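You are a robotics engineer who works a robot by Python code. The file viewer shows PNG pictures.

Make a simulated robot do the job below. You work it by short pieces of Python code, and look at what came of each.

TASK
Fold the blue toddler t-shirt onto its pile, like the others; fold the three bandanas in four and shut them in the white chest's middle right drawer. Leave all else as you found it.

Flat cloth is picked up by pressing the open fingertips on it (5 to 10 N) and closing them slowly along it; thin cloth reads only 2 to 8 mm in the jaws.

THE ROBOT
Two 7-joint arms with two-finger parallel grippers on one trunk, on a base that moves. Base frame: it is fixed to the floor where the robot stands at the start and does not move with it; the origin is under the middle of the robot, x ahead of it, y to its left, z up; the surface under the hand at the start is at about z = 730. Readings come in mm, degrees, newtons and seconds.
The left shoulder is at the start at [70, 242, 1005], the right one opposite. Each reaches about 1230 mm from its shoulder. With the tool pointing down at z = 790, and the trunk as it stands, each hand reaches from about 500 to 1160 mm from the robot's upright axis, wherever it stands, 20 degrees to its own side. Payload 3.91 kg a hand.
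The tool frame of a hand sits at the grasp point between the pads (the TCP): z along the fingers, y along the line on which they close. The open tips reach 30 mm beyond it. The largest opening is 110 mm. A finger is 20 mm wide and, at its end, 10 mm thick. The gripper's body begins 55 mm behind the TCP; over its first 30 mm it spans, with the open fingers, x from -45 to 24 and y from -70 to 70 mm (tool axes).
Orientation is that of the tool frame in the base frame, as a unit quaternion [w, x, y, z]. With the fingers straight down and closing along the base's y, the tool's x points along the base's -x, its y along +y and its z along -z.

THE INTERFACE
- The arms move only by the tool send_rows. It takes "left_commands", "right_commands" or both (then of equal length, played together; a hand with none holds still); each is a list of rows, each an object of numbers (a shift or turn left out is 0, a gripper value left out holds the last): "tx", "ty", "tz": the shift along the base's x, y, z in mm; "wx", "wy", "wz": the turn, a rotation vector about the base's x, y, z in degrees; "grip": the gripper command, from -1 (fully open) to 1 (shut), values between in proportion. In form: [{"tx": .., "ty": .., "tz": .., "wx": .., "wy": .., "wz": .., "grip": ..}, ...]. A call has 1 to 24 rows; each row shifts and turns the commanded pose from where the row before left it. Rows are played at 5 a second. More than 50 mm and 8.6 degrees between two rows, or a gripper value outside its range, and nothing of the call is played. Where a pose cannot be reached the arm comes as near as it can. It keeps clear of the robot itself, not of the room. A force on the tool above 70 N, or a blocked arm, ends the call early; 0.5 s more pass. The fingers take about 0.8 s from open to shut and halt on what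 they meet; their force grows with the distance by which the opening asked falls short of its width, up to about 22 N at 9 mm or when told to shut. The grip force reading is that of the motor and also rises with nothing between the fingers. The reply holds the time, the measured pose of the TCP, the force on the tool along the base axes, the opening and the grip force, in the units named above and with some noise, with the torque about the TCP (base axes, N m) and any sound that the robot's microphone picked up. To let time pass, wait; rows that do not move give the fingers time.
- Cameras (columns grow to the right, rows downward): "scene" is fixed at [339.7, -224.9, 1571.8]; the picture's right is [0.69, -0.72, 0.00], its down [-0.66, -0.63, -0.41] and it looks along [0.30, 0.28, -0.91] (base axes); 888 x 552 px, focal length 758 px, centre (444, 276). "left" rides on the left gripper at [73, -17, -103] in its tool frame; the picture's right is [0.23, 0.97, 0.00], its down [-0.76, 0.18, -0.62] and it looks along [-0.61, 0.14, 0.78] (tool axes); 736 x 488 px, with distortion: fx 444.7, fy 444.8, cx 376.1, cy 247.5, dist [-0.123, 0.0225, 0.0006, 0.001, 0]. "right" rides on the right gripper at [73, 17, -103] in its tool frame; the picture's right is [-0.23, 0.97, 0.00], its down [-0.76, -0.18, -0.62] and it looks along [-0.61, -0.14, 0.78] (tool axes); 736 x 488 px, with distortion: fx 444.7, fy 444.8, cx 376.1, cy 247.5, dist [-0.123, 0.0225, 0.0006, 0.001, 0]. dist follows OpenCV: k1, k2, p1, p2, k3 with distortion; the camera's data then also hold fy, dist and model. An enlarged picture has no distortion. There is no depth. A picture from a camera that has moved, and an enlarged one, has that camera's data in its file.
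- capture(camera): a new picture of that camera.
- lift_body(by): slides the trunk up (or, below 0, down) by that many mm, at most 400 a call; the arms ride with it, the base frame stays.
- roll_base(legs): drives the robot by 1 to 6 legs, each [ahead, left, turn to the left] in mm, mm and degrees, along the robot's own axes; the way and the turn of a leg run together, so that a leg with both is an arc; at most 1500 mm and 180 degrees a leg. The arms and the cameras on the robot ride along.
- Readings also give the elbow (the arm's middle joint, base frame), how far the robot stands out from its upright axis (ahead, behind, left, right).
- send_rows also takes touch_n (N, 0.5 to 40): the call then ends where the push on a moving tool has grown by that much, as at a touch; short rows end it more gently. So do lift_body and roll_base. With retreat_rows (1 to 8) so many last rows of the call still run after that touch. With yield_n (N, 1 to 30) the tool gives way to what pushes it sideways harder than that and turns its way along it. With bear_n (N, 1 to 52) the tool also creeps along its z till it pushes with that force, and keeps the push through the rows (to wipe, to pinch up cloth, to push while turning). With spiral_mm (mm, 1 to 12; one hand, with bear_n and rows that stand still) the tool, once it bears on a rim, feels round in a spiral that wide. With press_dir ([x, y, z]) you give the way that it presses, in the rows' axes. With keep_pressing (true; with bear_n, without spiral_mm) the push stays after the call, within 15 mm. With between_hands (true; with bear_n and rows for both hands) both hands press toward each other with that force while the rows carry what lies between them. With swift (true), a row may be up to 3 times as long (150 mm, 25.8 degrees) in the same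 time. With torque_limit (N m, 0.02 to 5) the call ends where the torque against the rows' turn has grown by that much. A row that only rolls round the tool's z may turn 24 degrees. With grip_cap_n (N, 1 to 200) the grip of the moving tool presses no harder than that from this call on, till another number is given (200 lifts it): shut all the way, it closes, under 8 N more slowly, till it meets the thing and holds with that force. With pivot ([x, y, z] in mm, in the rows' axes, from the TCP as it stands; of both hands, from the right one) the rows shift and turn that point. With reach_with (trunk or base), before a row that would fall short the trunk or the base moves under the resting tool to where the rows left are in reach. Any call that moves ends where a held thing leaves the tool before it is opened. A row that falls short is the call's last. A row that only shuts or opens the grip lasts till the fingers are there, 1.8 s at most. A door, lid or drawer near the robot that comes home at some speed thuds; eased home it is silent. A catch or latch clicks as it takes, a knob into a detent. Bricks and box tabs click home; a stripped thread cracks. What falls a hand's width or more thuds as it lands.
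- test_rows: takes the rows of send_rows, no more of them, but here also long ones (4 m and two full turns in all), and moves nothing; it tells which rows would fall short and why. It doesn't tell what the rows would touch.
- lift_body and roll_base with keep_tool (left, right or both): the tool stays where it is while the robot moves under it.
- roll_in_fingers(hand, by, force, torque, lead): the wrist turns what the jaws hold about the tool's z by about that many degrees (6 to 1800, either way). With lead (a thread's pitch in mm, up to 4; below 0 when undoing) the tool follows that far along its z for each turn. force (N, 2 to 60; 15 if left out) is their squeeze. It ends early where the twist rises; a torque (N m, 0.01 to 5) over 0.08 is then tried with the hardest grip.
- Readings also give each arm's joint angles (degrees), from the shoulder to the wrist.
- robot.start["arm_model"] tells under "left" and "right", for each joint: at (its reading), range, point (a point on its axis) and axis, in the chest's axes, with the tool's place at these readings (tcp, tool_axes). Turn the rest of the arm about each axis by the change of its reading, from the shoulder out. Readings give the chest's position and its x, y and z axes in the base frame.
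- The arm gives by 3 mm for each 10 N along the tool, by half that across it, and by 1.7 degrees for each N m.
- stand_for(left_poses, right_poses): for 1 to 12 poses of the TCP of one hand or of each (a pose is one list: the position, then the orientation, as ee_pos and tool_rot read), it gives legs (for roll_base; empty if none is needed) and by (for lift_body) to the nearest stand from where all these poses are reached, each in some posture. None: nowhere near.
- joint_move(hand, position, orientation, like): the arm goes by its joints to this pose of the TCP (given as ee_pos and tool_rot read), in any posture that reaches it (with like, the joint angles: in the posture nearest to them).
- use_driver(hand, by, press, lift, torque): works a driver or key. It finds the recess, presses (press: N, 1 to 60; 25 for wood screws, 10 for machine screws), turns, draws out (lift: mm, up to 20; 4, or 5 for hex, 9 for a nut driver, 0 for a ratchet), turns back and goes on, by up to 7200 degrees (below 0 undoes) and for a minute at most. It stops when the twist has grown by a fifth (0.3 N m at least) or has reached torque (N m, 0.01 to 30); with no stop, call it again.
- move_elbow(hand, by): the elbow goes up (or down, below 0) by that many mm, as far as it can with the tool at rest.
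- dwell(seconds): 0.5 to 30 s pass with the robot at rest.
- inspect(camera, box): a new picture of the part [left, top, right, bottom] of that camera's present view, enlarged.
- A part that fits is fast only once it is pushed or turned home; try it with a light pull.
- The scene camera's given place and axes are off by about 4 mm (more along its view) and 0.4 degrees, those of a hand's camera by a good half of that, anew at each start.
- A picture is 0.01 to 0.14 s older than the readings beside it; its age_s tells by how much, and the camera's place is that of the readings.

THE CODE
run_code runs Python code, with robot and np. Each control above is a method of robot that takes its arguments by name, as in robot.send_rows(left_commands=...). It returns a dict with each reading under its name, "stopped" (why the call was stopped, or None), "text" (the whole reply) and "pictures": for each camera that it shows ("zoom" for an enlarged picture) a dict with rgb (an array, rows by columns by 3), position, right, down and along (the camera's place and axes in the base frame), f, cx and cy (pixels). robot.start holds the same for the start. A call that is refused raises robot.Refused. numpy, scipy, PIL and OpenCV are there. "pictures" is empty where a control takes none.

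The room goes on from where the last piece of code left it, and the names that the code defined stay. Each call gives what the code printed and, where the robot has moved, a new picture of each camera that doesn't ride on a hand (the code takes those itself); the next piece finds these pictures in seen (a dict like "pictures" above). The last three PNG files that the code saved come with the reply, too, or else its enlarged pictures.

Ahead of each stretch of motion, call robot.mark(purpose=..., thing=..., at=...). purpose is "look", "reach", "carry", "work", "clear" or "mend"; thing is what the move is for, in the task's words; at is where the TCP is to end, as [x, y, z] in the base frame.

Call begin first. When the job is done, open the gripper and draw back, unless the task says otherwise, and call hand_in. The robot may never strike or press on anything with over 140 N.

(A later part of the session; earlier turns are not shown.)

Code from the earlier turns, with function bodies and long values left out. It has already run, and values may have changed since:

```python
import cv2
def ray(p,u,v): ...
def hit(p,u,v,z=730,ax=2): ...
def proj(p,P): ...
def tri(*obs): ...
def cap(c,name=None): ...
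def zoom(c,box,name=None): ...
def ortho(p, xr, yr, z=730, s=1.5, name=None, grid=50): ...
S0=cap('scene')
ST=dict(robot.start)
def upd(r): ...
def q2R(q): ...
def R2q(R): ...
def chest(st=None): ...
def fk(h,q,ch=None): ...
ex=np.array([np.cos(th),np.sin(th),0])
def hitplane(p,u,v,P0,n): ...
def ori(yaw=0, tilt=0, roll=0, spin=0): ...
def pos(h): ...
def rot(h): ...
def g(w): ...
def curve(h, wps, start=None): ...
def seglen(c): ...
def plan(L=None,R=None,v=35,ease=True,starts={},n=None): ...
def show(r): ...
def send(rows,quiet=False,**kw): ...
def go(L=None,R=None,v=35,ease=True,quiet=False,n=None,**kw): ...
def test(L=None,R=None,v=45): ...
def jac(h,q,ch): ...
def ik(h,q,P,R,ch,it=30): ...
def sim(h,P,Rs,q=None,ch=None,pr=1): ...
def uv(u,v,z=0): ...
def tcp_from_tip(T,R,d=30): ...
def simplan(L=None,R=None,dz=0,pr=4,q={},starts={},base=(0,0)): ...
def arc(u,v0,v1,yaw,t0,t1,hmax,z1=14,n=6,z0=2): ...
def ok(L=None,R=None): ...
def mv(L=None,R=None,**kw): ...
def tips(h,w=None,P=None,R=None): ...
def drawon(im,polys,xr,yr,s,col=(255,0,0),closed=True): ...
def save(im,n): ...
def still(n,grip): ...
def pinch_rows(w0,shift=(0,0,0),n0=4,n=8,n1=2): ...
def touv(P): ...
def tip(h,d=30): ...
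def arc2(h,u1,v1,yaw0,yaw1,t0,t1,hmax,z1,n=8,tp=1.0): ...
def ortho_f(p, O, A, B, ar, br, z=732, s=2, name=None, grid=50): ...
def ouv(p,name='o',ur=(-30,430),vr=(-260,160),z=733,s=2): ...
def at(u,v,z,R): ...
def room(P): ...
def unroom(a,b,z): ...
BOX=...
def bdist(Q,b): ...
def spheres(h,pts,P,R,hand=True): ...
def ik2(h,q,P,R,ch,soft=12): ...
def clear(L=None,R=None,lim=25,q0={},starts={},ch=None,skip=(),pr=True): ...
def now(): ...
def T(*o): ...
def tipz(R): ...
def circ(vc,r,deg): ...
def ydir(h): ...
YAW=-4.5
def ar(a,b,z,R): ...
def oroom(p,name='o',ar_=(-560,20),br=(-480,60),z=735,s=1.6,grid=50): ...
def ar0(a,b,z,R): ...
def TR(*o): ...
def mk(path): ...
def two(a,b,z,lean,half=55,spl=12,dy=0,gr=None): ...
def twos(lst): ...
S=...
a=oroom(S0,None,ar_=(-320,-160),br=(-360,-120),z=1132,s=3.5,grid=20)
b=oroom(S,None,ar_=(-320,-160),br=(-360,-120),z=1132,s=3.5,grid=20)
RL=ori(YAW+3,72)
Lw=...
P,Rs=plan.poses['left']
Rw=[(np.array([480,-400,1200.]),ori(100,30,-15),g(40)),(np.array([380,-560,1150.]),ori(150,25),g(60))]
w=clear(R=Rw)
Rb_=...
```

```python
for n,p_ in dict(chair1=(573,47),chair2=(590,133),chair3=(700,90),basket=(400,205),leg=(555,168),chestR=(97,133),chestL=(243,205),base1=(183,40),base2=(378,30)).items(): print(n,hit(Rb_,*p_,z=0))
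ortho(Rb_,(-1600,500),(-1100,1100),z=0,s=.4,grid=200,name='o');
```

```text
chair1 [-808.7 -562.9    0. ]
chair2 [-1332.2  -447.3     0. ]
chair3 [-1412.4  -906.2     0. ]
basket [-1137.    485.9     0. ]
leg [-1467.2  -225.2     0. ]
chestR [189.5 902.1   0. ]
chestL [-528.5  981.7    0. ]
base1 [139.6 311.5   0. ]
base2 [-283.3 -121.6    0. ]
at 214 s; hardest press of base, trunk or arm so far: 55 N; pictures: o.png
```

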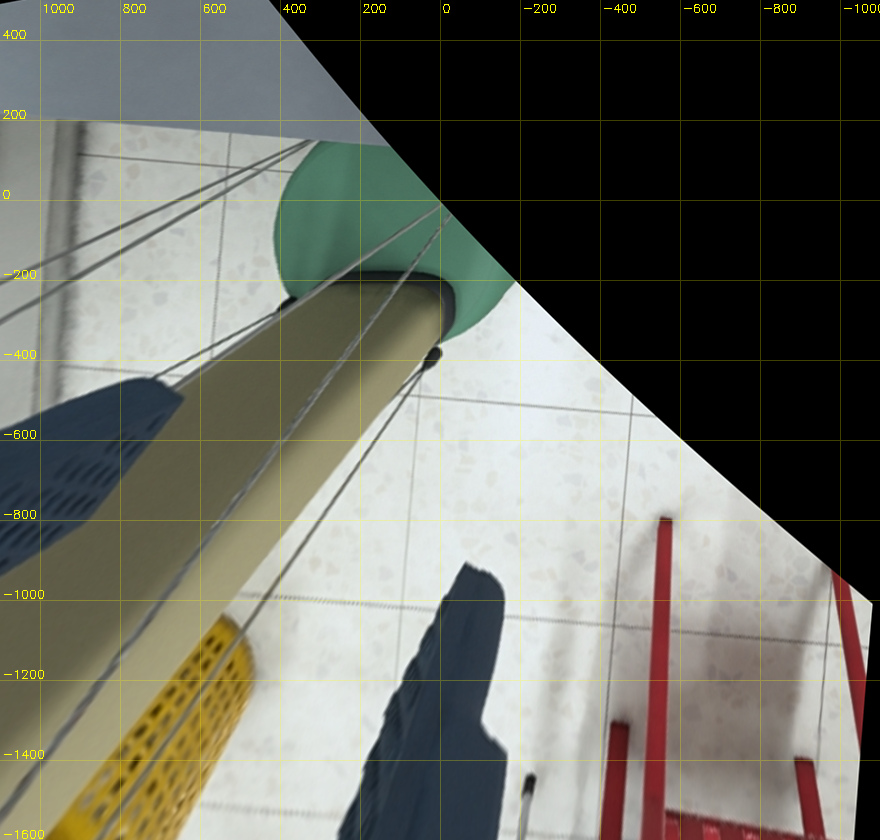

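```python
robot.mark(purpose='mend',thing='pile of t-shirts',at=list(map(float,Lw[-1][0])))
show(upd(robot.roll_base(legs=[[-90,0,0],[-135,-120,-4.7]])))
print(ST['chest axes'])
Lw=[ar0(-400,-260,425,ori(YAW-25,62,12))+(g(80),),ar0(-312,-254,403,RL)+(g(84),)]
Rw=[(np.array([300,-640,1120.]),ori(75,12),g(60)),(np.array([400,-620,1050.]),ori(20,5),g(60))]
w=clear(L=Lw,R=Rw)
if w>8 and ok(Lw,Rw):
    r=go(L=Lw,R=Rw,v=42);R7=cap('right','r');L7=cap('left','l')
```

```text
t 216.9 stopped: None
  left [331.3, -170.3, 1192.9] F [-0.6, 0.2, 0.3] w 29.8 gf 0.1 elb [278.8, 462.2, 1391.9] q [79, 46, -106, 138, 9, -45, 12]
  right [107.2, -700.8, 1149.9] F [0.2, 0.2, 0.6] w 59.9 gf 0.1 elb [-267.8, -891.1, 1525.8] q [55, 101, -79, 127, 102, -82, -128]
  chest [-219.2, -117.6, 1481.3] base [-227.6, -114.6, -4.4]
[[0.9973, -0.0728, -0.0055], [0.0728, 0.9973, 0.0038], [0.0052, -0.0042, 1.0]]
left N 23 err 0.2 q [ 48  34 -77 120 -17 -85  82] elb [ 233.  368. 1175.] {}
right N 23 err 0.0 q [ 57  72 -77 110  72 -71  16] elb [ -35. -875. 1376.] {}
 arm-arm 325 at 0
t 222.4 stopped: None
  left [500.3, -127.8, 1143.9] F [0.0, -0.2, -0.4] w 83.9 gf 0.1 elb [230.6, 371.4, 1173.0] q [48, 34, -76, 121, -18, -85, 82]
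  right [401.2, -617.2, 1050.8] F [-0.3, -1.2, -0.4] w 59.9 gf 0.0 elb [-35.2, -871.6, 1372.2] q [56, 72, -76, 111, 72, -71, 16]
  chest [-215.5, -116.0, 1480.5] base [-227.3, -114.3, -4.4]
at 222 s; hardest press of base, trunk or arm so far: 55 N; pictures: scene, r.png, l.png
```

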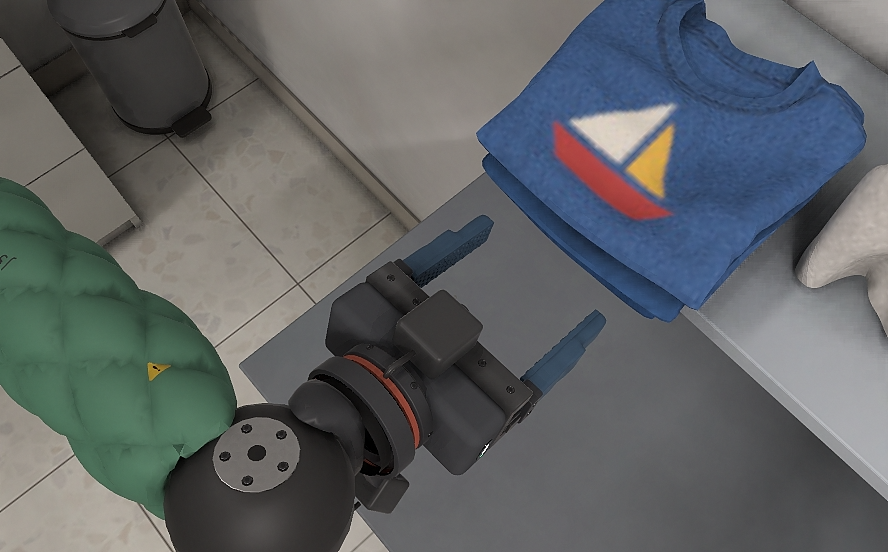

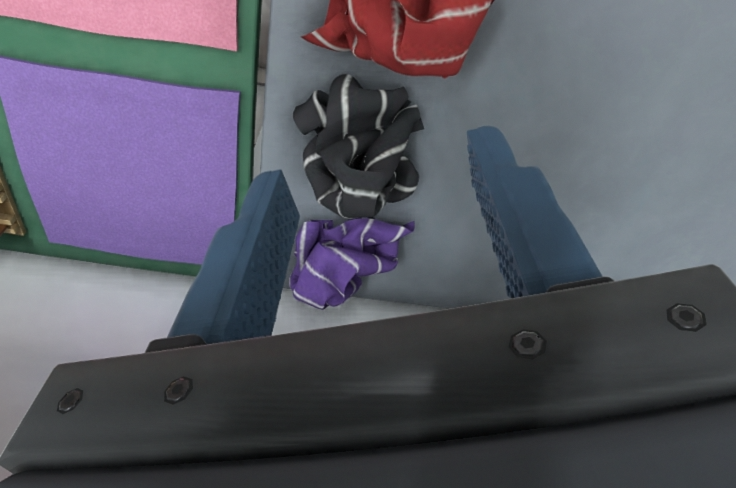

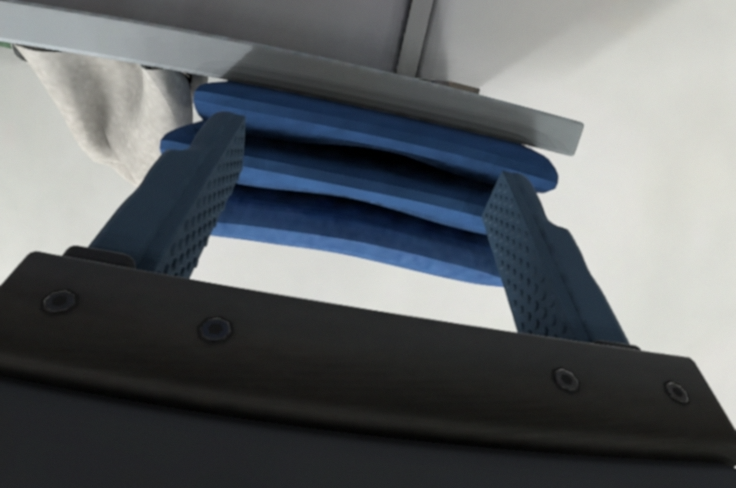

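```python
Rh=R7;S=cap('scene')
X,e=tri((S0,491,127),(L7,577,155));print(room(X),e)
X,e=tri((S0,492,141),(L7,583,124));print(room(X),e)
print('lower',room(hitplane(L7,380,140,unroom(-291,0,0),ex)),'upper',room(hitplane(L7,380,195,unroom(-295,0,0),ex)),'mine',room(hitplane(L7,380,250,unroom(-297,0,0),ex)))
print(room([p for f in tips('left') for p in f]))
```

```text
[[-253.1 -142.8 1114.3]] [1.7, 1.7]
[[-252.9 -145.1 1098.9]] [1.7, 1.7]
lower [[-291.  -248.  1124.6]] upper [[-295.  -243.9 1144.8]] mine [[-297.  -239.3 1166.5]]
[[-306.9 -293.4 1144.3]
 [-313.  -293.7 1125.2]
 [-312.4 -303.7 1125.2]
 [-306.3 -303.3 1144.3]
 [-311.8 -209.6 1144.2]
 [-317.9 -210.  1125.2]
 [-318.5 -200.  1125.2]
 [-312.3 -199.6 1144.2]]
at 222 s; hardest press of base, trunk or arm so far: 55 N; pictures: none, as the robot has not moved
```

```python
RL=ori(YAW+1,72)
Lw=[ar0(-297,-254,402,RL),ar0(-231,-236,402,RL)]
robot.mark(purpose='mend',thing='pile of t-shirts',at=list(map(float,Lw[-1][0])))
r=go(L=Lw,n=10,touch_n=7);S=cap('scene');L7=cap('left','l')
a=oroom(S0,None,ar_=(-280,-120),br=(-360,-120),z=1132,s=3.5,grid=20);b=oroom(S,None,ar_=(-280,-120),br=(-360,-120),z=1132,s=3.5,grid=20)
save(np.vstack([a,b]),'o')
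```

```text
t 226.1 stopped: stopped in row 9 (left hand): the force on the tool changed by as much as was asked; the commanded pose now lies on the row's line, as far along as the tool got
  left [568.5, -125.1, 1142.3] F [0.5, 0.2, 0.7] w 83.9 gf 0.1 elb [243.2, 372.3, 1185.2] q [50, 34, -75, 114, -14, -76, 81]
  right [401.3, -617.2, 1050.9] F [-0.1, -0.2, -0.6] w 59.9 gf 0.1 elb [-37.3, -873.1, 1374.8] q [56, 72, -76, 111, 72, -71, 16]
  chest [-214.6, -115.7, 1479.8] base [-227.3, -114.3, -4.4]
at 226 s; hardest press of base, trunk or arm so far: 55 N; pictures: scene, l.png, o.png
```

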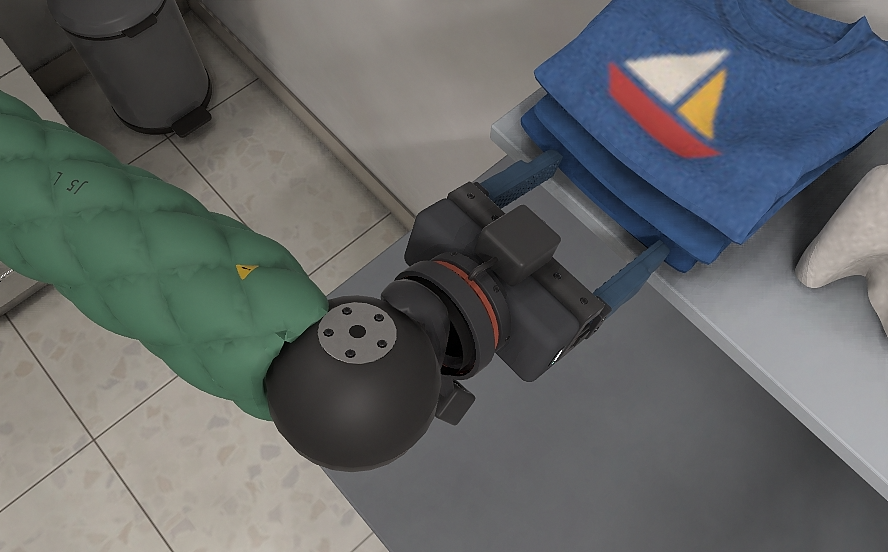

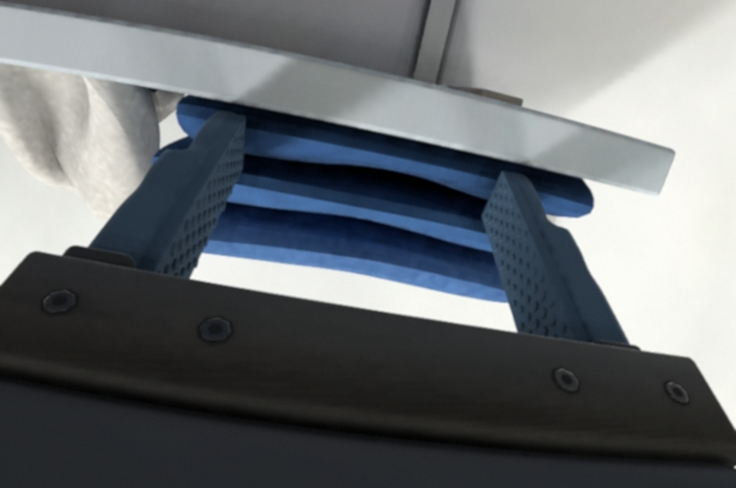

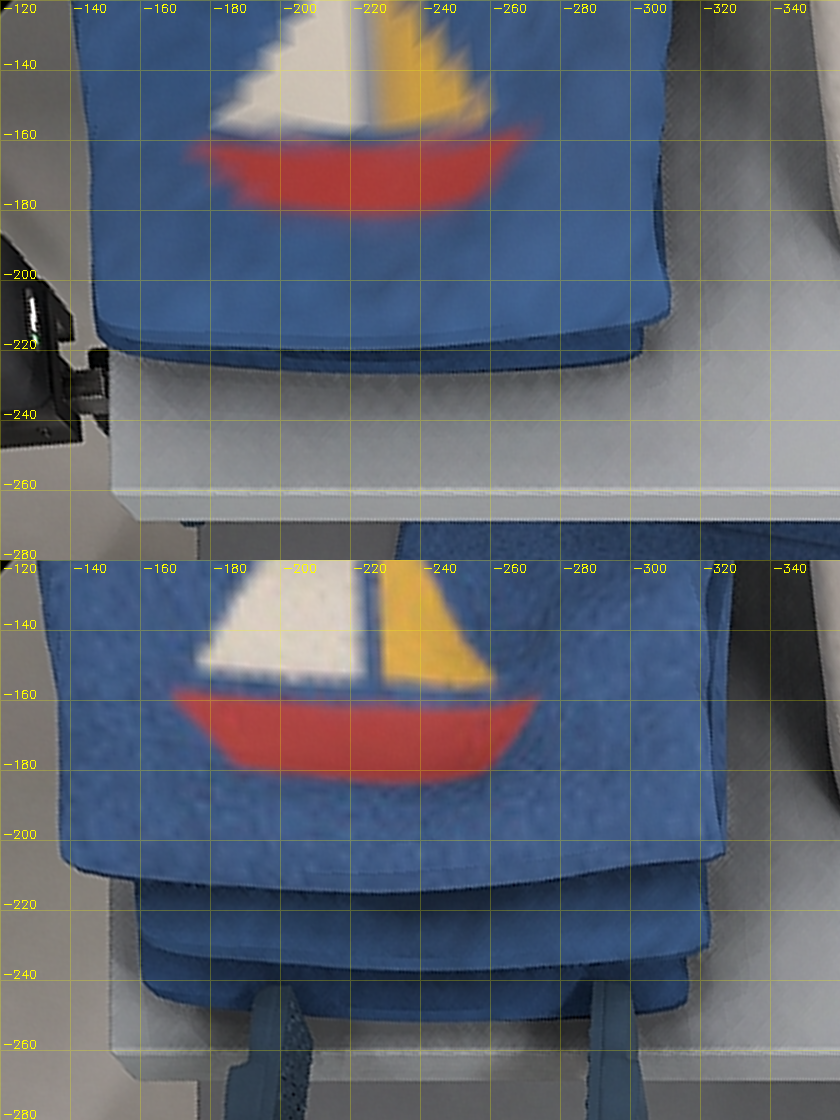

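```python
print(room(tip('left')))
RL=ori(YAW,84)
Lw=[ar0(-262,-243,401,ori(YAW,77)),ar0(-260,-243,398.5,RL)]
w=clear(L=Lw+[ar0(-228,-234,398.5,RL)],skip=('pile',))
r=go(L=Lw,n=4,quiet=True)
r=go(L=[ar0(-230,-234,398.5,RL)],n=6,touch_n=7);S=cap('scene');L7=cap('left','l');print(room(tip('left')))
b=oroom(S,None,ar_=(-280,-120),br=(-360,-120),z=1132,s=3.5,grid=20)
save(np.vstack([a,b]),'o')
```

```text
[[-244.6 -244.8 1133. ]]
left N 4 err 0.0 q [ 48  35 -77 110 -29 -71  88] elb [ 237.  376. 1178.] {'shelf': (58, 'body', 4)}
 arm-arm 325 at 0
t 228.7 stopped: stopped in row 4 (left hand): the force on the tool changed by as much as was asked; the commanded pose now lies on the row's line, as far along as the tool got
  left [562.7, -119.5, 1131.8] F [-2.6, 0.0, -0.4] w 83.9 gf 0.0 elb [225.9, 379.1, 1170.3] q [47, 35, -76, 112, -30, -73, 87]
  right [400.4, -616.8, 1052.0] F [0.0, -0.4, -0.2] w 59.9 gf 0.0 elb [-40.2, -870.5, 1374.8] q [56, 72, -76, 111, 72, -71, 16]
  chest [-214.7, -115.3, 1479.7] base [-227.2, -114.3, -4.4]
[[-249.5 -240.1 1128.5]]
at 229 s; hardest press of base, trunk or arm so far: 55 N; pictures: scene, l.png, o.png
```

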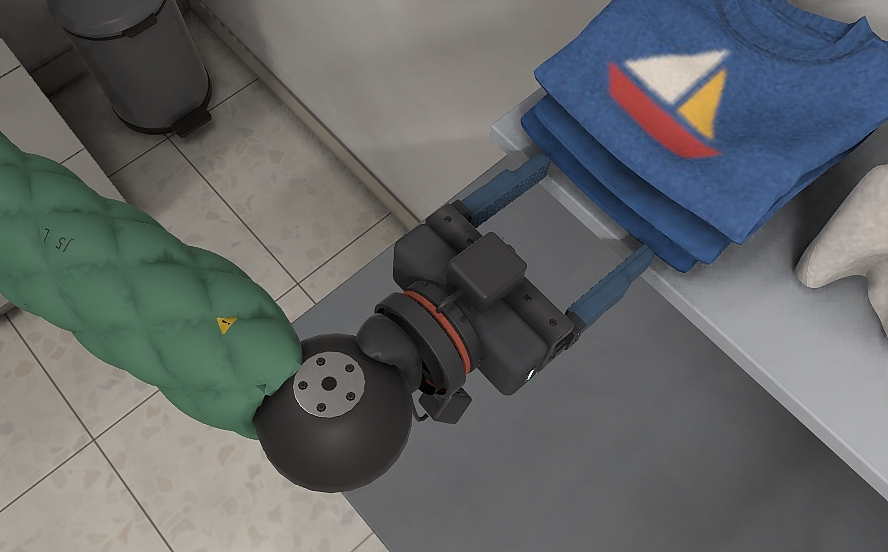

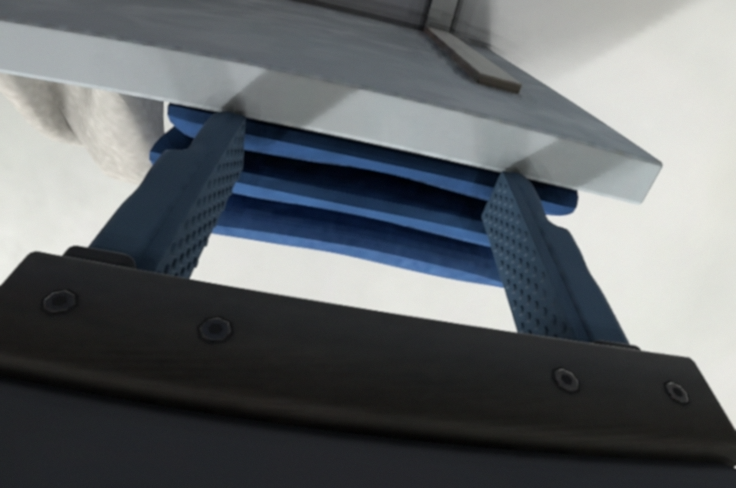

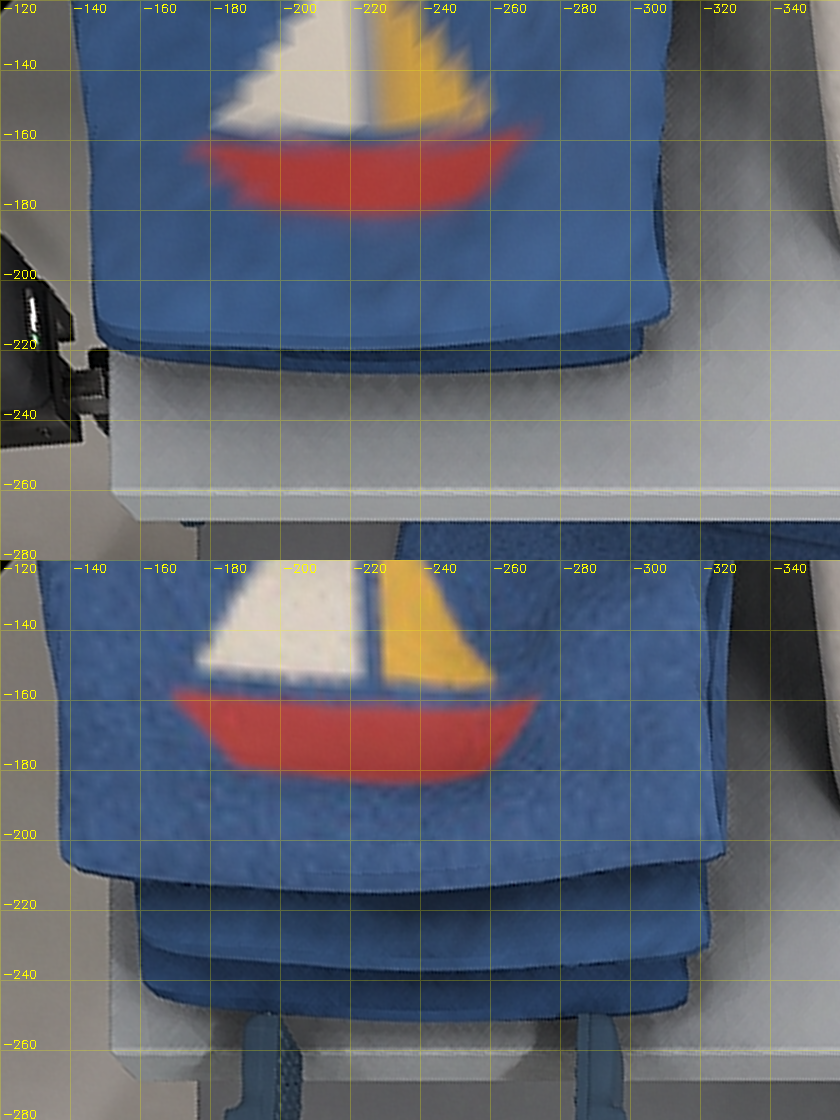

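```python
r=go(L=[ar0(-254,-240,402,ori(YAW,86))],n=2,quiet=True)
r=go(L=[ar0(-230,-232,402,ori(YAW,86))],n=6,touch_n=8);S=cap('scene');L7=cap('left','l');print(room(tip('left')))
b=oroom(S,None,ar_=(-280,-120),br=(-360,-120),z=1132,s=3.5,grid=20)
save(np.vstack([a,b]),'o')
```

```text
t 231.4 stopped: None
  left [583.9, -112.1, 1133.0] F [0.0, 1.0, -0.2] w 83.9 gf 0.0 elb [227.9, 382.3, 1173.1] q [47, 35, -76, 110, -32, -70, 89]
  right [400.1, -617.1, 1052.0] F [0.0, 1.0, 0.1] w 59.9 gf 0.0 elb [-35.9, -873.1, 1377.1] q [56, 72, -76, 111, 72, -71, 16]
  chest [-215.0, -115.4, 1479.7] base [-227.3, -114.3, -4.4]
[[-228.8 -231.1 1130.9]]
at 231 s; hardest press of base, trunk or arm so far: 55 N; pictures: scene, l.png, o.png
```

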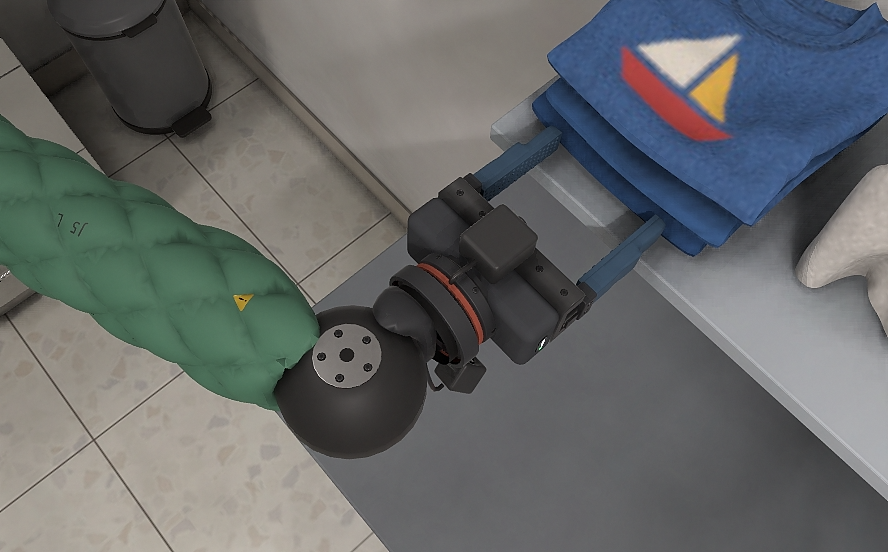

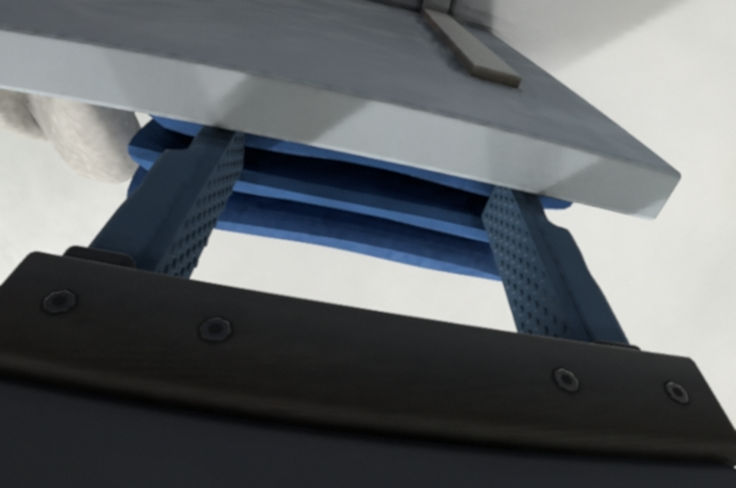

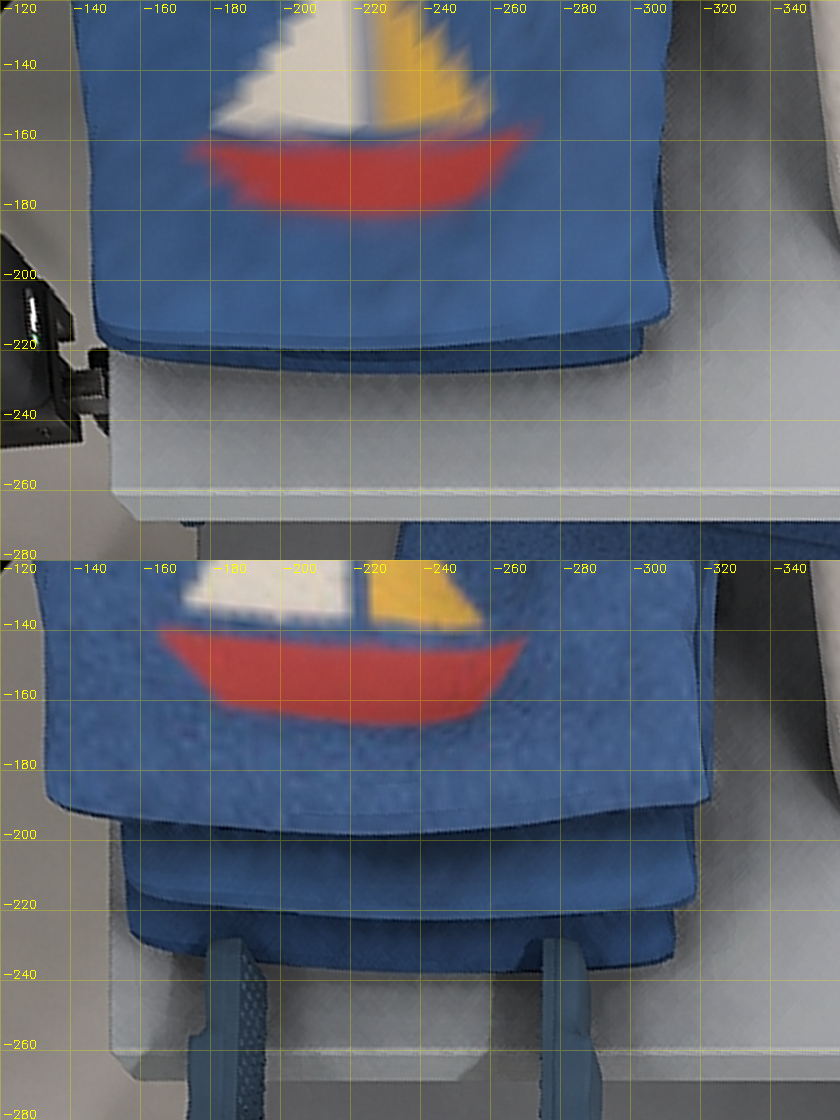

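```python
BOX['pile']=([-236,-322,1119],[0,-145,1180]);BOX['shelf']=([-254,-1500,1096],[0,-143,1119])
Lw=[ar0(-290,-231,404,ori(YAW,84)),ar0(-400,-190,380,ori(YAW-10,55)),ar0(-470,-120,330,ori(YAW-25,25))+(g(50),)]
w=clear(L=Lw)
if w>8 and ok(Lw):
    robot.mark(purpose='clear',thing='blue toddler t-shirt',at=list(map(float,Lw[-1][0])))
    r=go(L=Lw,v=40)
Rh=cap('right');Z1=zoom('right',[270,60,450,230],'z1');Z2=zoom('right',[270,190,440,320],'z2');Z3=zoom('right',[290,0,510,110],'z3')
```

```text
left N 14 err 0.0 q [ 54  58 -79 133  43 -72  52] elb [ 158.  541. 1298.] {'shelf': (59, 'body', 0)}
 arm-arm 325 at 14
t 234.3 stopped: None
  left [371.2, 21.3, 1089.1] F [0.1, -0.7, 0.3] w 50.1 gf 0.0 elb [155.0, 544.7, 1298.2] q [54, 58, -79, 133, 43, -71, 52]
  right [400.1, -617.2, 1051.9] F [0.0, -0.5, 0.0] w 59.9 gf 0.0 elb [-37.2, -873.4, 1372.8] q [56, 72, -76, 111, 72, -71, 16]
  chest [-217.2, -111.9, 1479.5] base [-227.3, -114.3, -4.4]
at 234 s; hardest press of base, trunk or arm so far: 55 N; pictures: scene, z1.png, z2.png, z3.png
```

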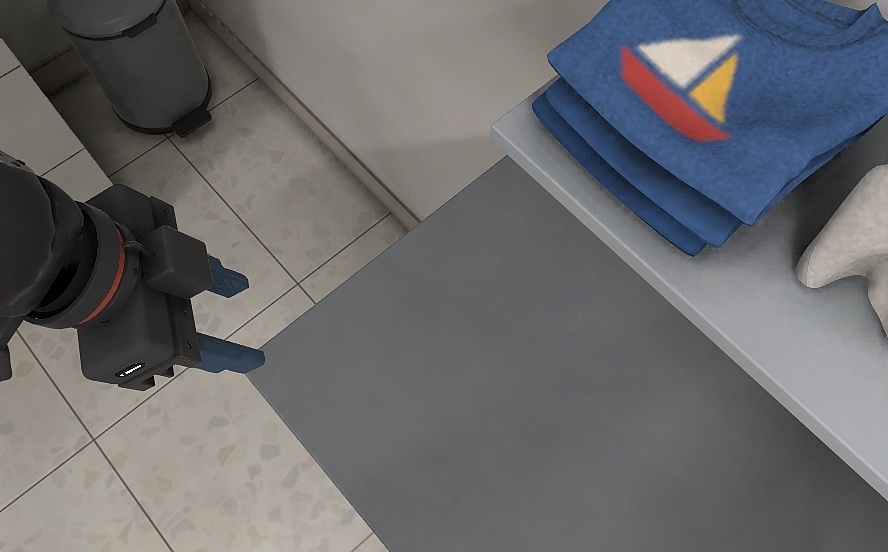

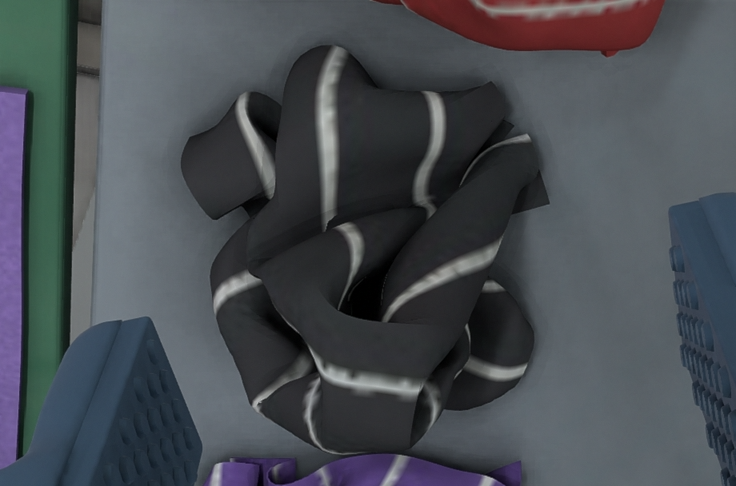

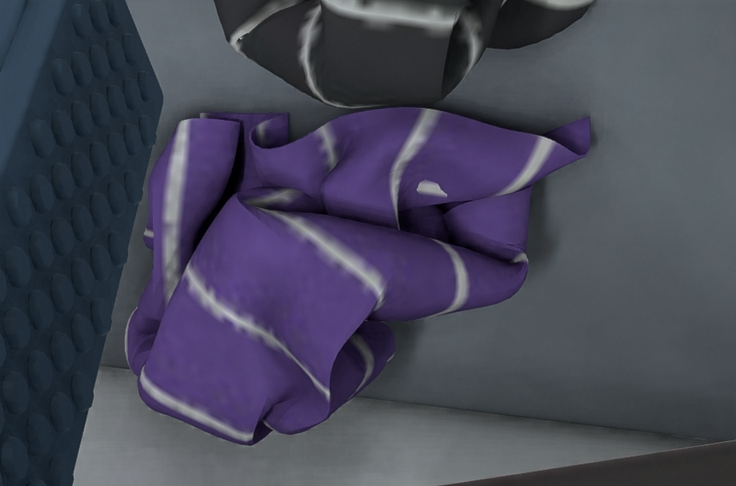

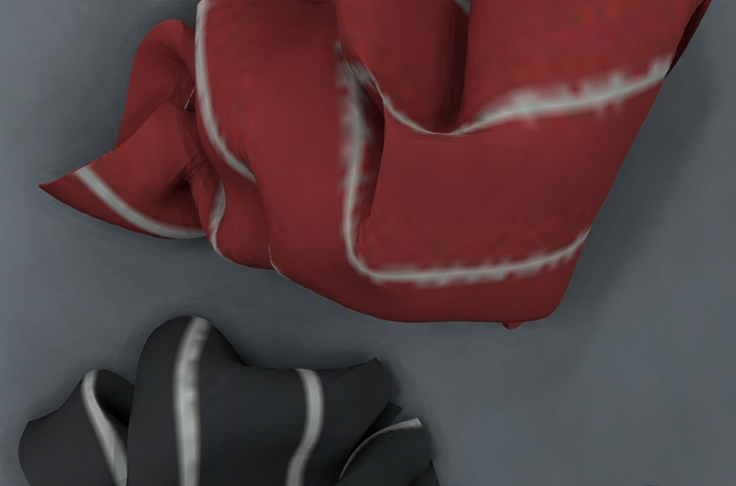

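```python
Lw=[(np.array([330,250,1200.]),ori(20,25),g(80)),(np.array([180,520,1290.]),ori(78,22),g(110))]
w=clear(L=Lw)
if w>8 and ok(Lw):
    robot.mark(purpose='look',thing='bandanas',at=[180,520,1290])
    r=go(L=Lw,v=44);Lc=cap('left','l')
```

```text
left N 19 err 0.0 q [ 59 118 -70 139  72 -81 109] elb [-287.  633. 1605.] {}
 arm-arm 325 at 19
t 238.7 stopped: None
  left [176.1, 518.3, 1290.2] F [0.8, 0.0, -0.6] w 107.7 gf 0.1 elb [-290.5, 631.7, 1599.2] q [60, 118, -72, 139, 71, -81, 110]
  right [400.8, -616.0, 1053.2] F [0.3, 0.3, 1.1] w 59.9 gf 0.1 elb [-34.1, -873.5, 1371.7] q [56, 71, -76, 110, 72, -71, 15]
  chest [-221.5, -111.0, 1480.2] base [-227.3, -114.3, -4.4]
at 239 s; hardest press of base, trunk or arm so far: 55 N; pictures: scene, l.png
```

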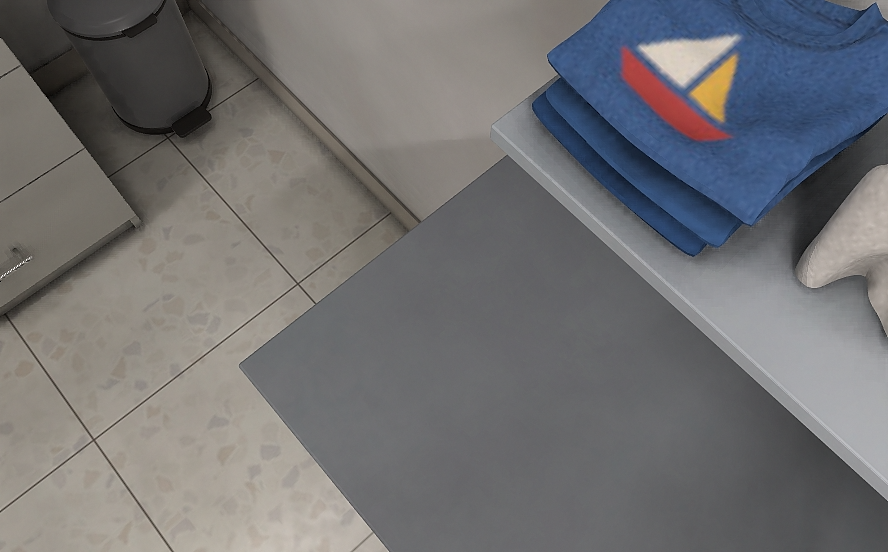

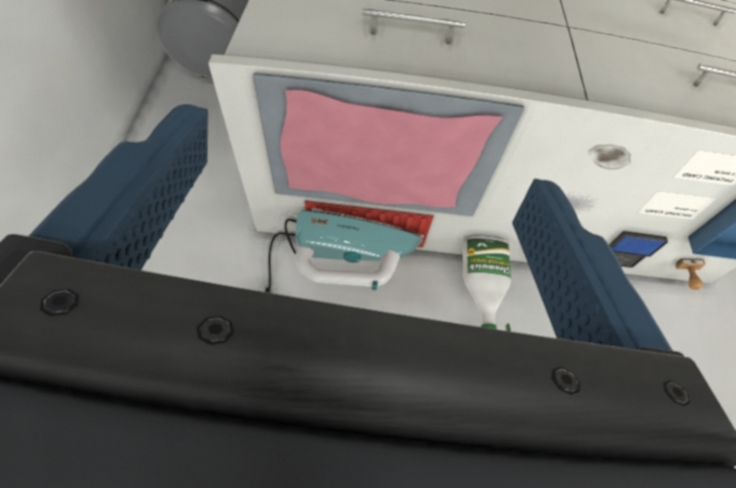

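```python
zoom('right',[100,0,290,130],'z1');zoom('left',[240,50,540,250],'z2')
im=cv2.resize(Rb_['rgb'][130:330,360:736],None,fx=2.4,fy=2.4,interpolation=cv2.INTER_CUBIC)[::-1,::-1];save(np.ascontiguousarray(im),'z3')
```

```text
at 239 s; hardest press of base, trunk or arm so far: 55 N; pictures: z1.png, z2.png, z3.png
```

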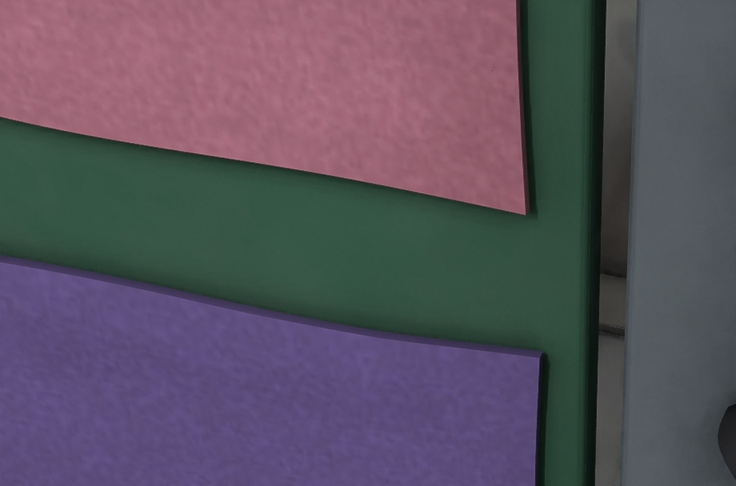

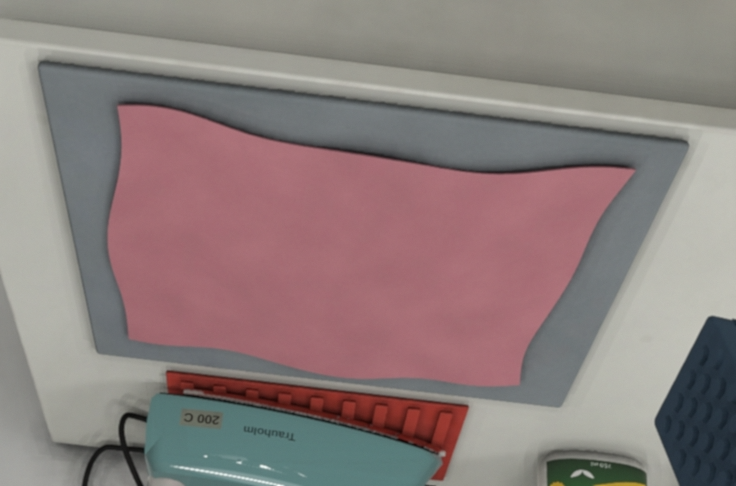

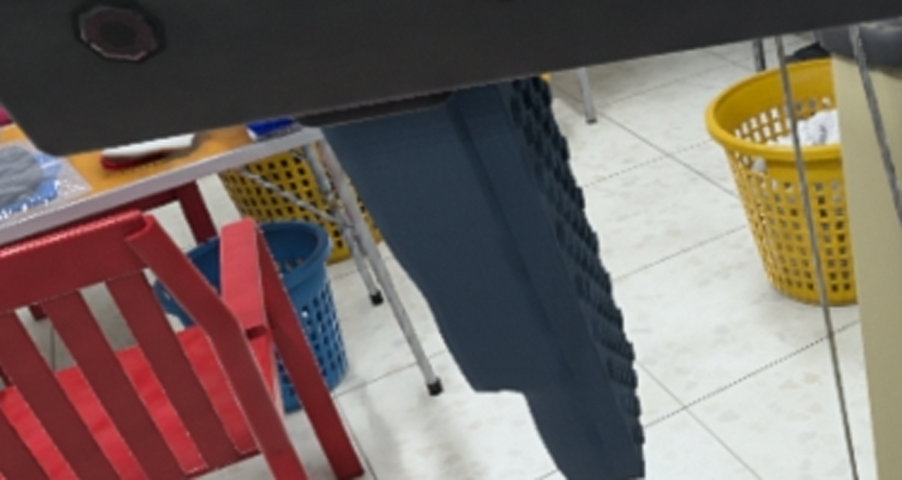

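```python
Lw=[(np.array([60,560,1350.]),ori(135,42),g(110))]
Rw=[(np.array([250,-800,1330.]),ori(-85,38),g(110))]
w=clear(L=Lw,R=[(np.array([350,-680,1150.]),ori(-20,18),g(90))]+Rw)
Rw=[(np.array([350,-680,1150.]),ori(-20,18),g(90))]+Rw
if w>8 and ok(Lw,Rw):
    robot.mark(purpose='look',thing='bandanas',at=[250,-800,1330])
    r=go(L=Lw,R=Rw,v=44)
def up(p,name,sc=1.25):
    im=p['rgb'][:350][::-1,::-1];save(cv2.resize(np.ascontiguousarray(im),None,fx=sc,fy=sc,interpolation=cv2.INTER_CUBIC),name)
Ls=cap('left');Rs_=cap('right');up(Ls,'l');up(Rs_,'r')
```

```text
left N 20 err 0.2 q [  43  126  -60  138   84 -104  158] elb [-293.  599. 1704.] {}
right N 20 err 0.0 q [  63   95  -65  128   56 -103  111] elb [-219. -896. 1502.] {}
 arm-arm 325 at 1
t 243.0 stopped: None
  left [63.8, 562.0, 1347.5] F [-0.4, 0.1, -0.7] w 107.7 gf 0.0 elb [-283.4, 595.8, 1709.3] q [42, 126, -60, 137, 84, -102, 158]
  right [250.1, -798.8, 1328.8] F [0.3, -0.4, -0.3] w 108.9 gf 0.0 elb [-213.4, -899.2, 1500.7] q [61, 94, -63, 128, 56, -103, 112]
  chest [-223.7, -113.1, 1481.6] base [-227.3, -114.3, -4.4]
at 243 s; hardest press of base, trunk or arm so far: 55 N; pictures: scene, l.png, r.png
```

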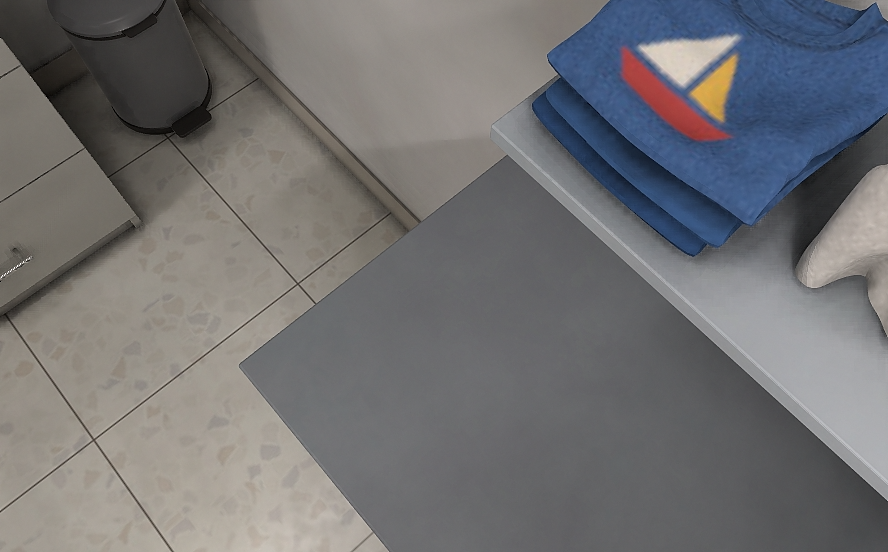

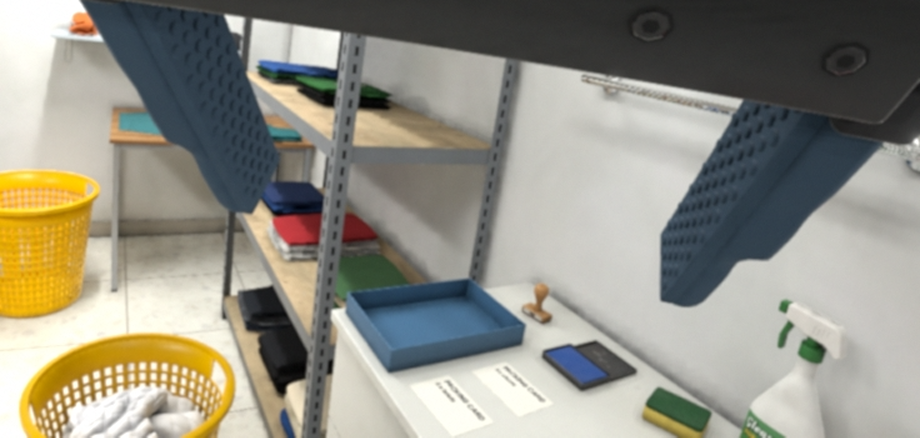

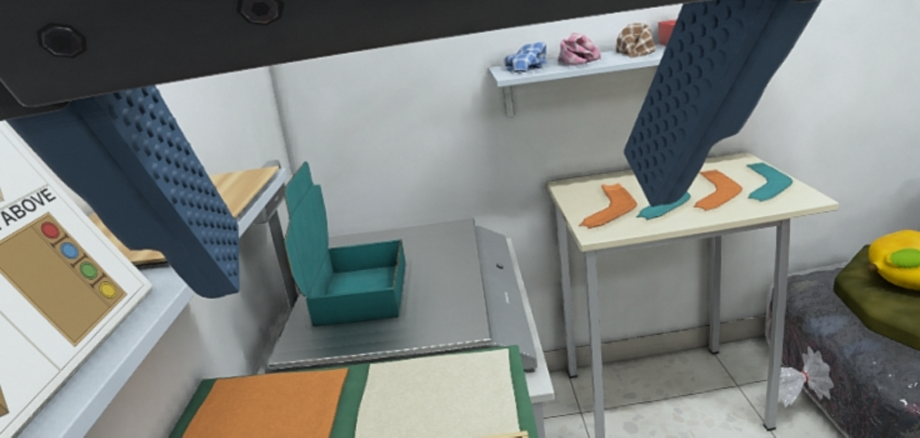

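```python
def zup(c,box,name):
    p=zoom(c,box);save(np.ascontiguousarray(p['rgb'][::-1,::-1]),name);return p
zup('left',[470,200,700,352],'z1');zup('right',[170,250,370,350],'z2');zup('left',[400,110,600,320],'z3')
print(hit(Ls,736-115/1.25,350-290/1.25,z=0),hit(Ls,736-115/1.25,350-140/1.25,z=740))
```

```text
[-2428.2   675.5     0. ] [-2304.3   659.6   740. ]
at 243 s; hardest press of base, trunk or arm so far: 55 N; pictures: z1.png, z2.png, z3.png
```

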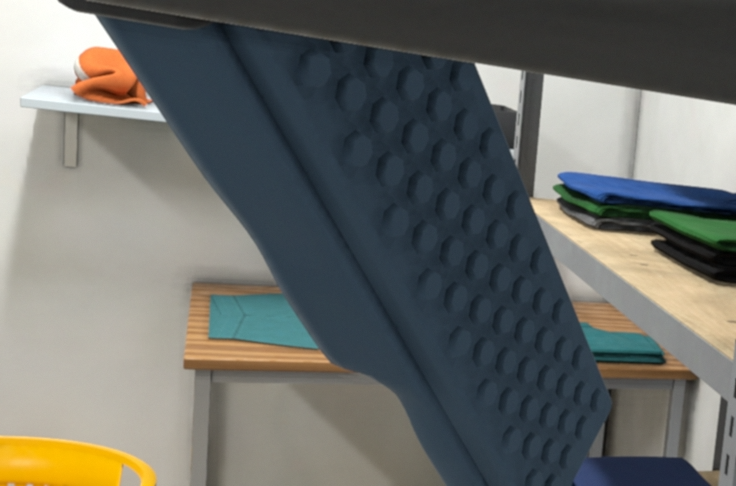

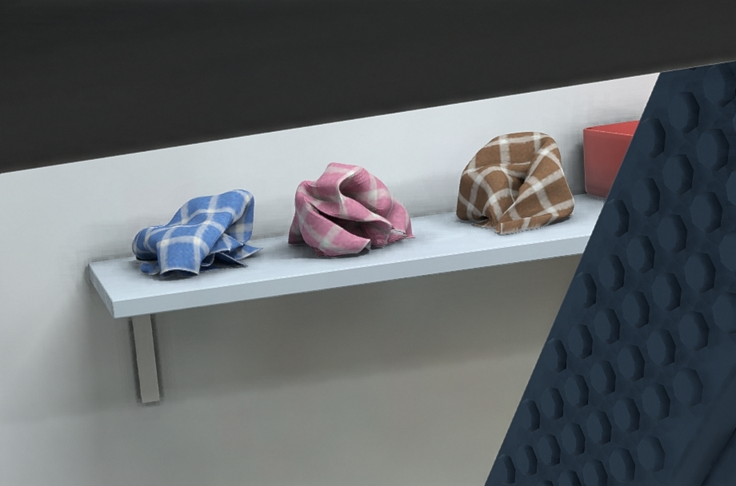

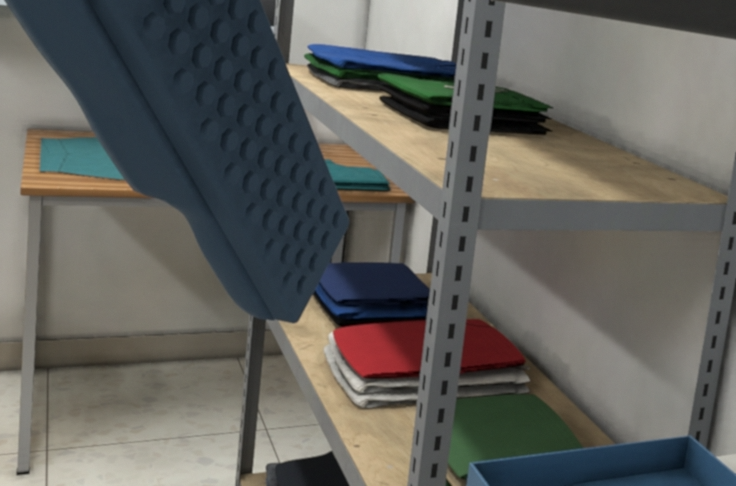

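```python
Rw=[(np.array([-50,-980,1350.]),ori(-140,40),g(110))]
w=clear(R=Rw)
if w>8 and ok(R=Rw):
    robot.mark(purpose='look',thing='bandanas',at=[-50,-980,1350])
    r=go(R=Rw,v=44);Rs2=cap('right');up(Rs2,'r')
```

```text
right N 12 err 0.1 q [  58  123  -72  120   72 -102  135] elb [-437. -811. 1633.] {}
 arm-arm 325 at 3
t 245.3 stopped: None
  left [63.7, 561.8, 1347.1] F [0.1, 0.7, 1.0] w 107.7 gf 0.2 elb [-279.8, 596.7, 1710.6] q [41, 125, -60, 137, 84, -102, 158]
  right [-54.5, -982.0, 1348.1] F [-0.1, -0.3, -0.1] w 108.9 gf 0.0 elb [-428.3, -808.1, 1645.9] q [56, 124, -72, 120, 72, -100, 135]
  chest [-225.7, -112.8, 1480.1] base [-227.3, -114.3, -4.4]
at 245 s; hardest press of base, trunk or arm so far: 55 N; pictures: scene, r.png
```

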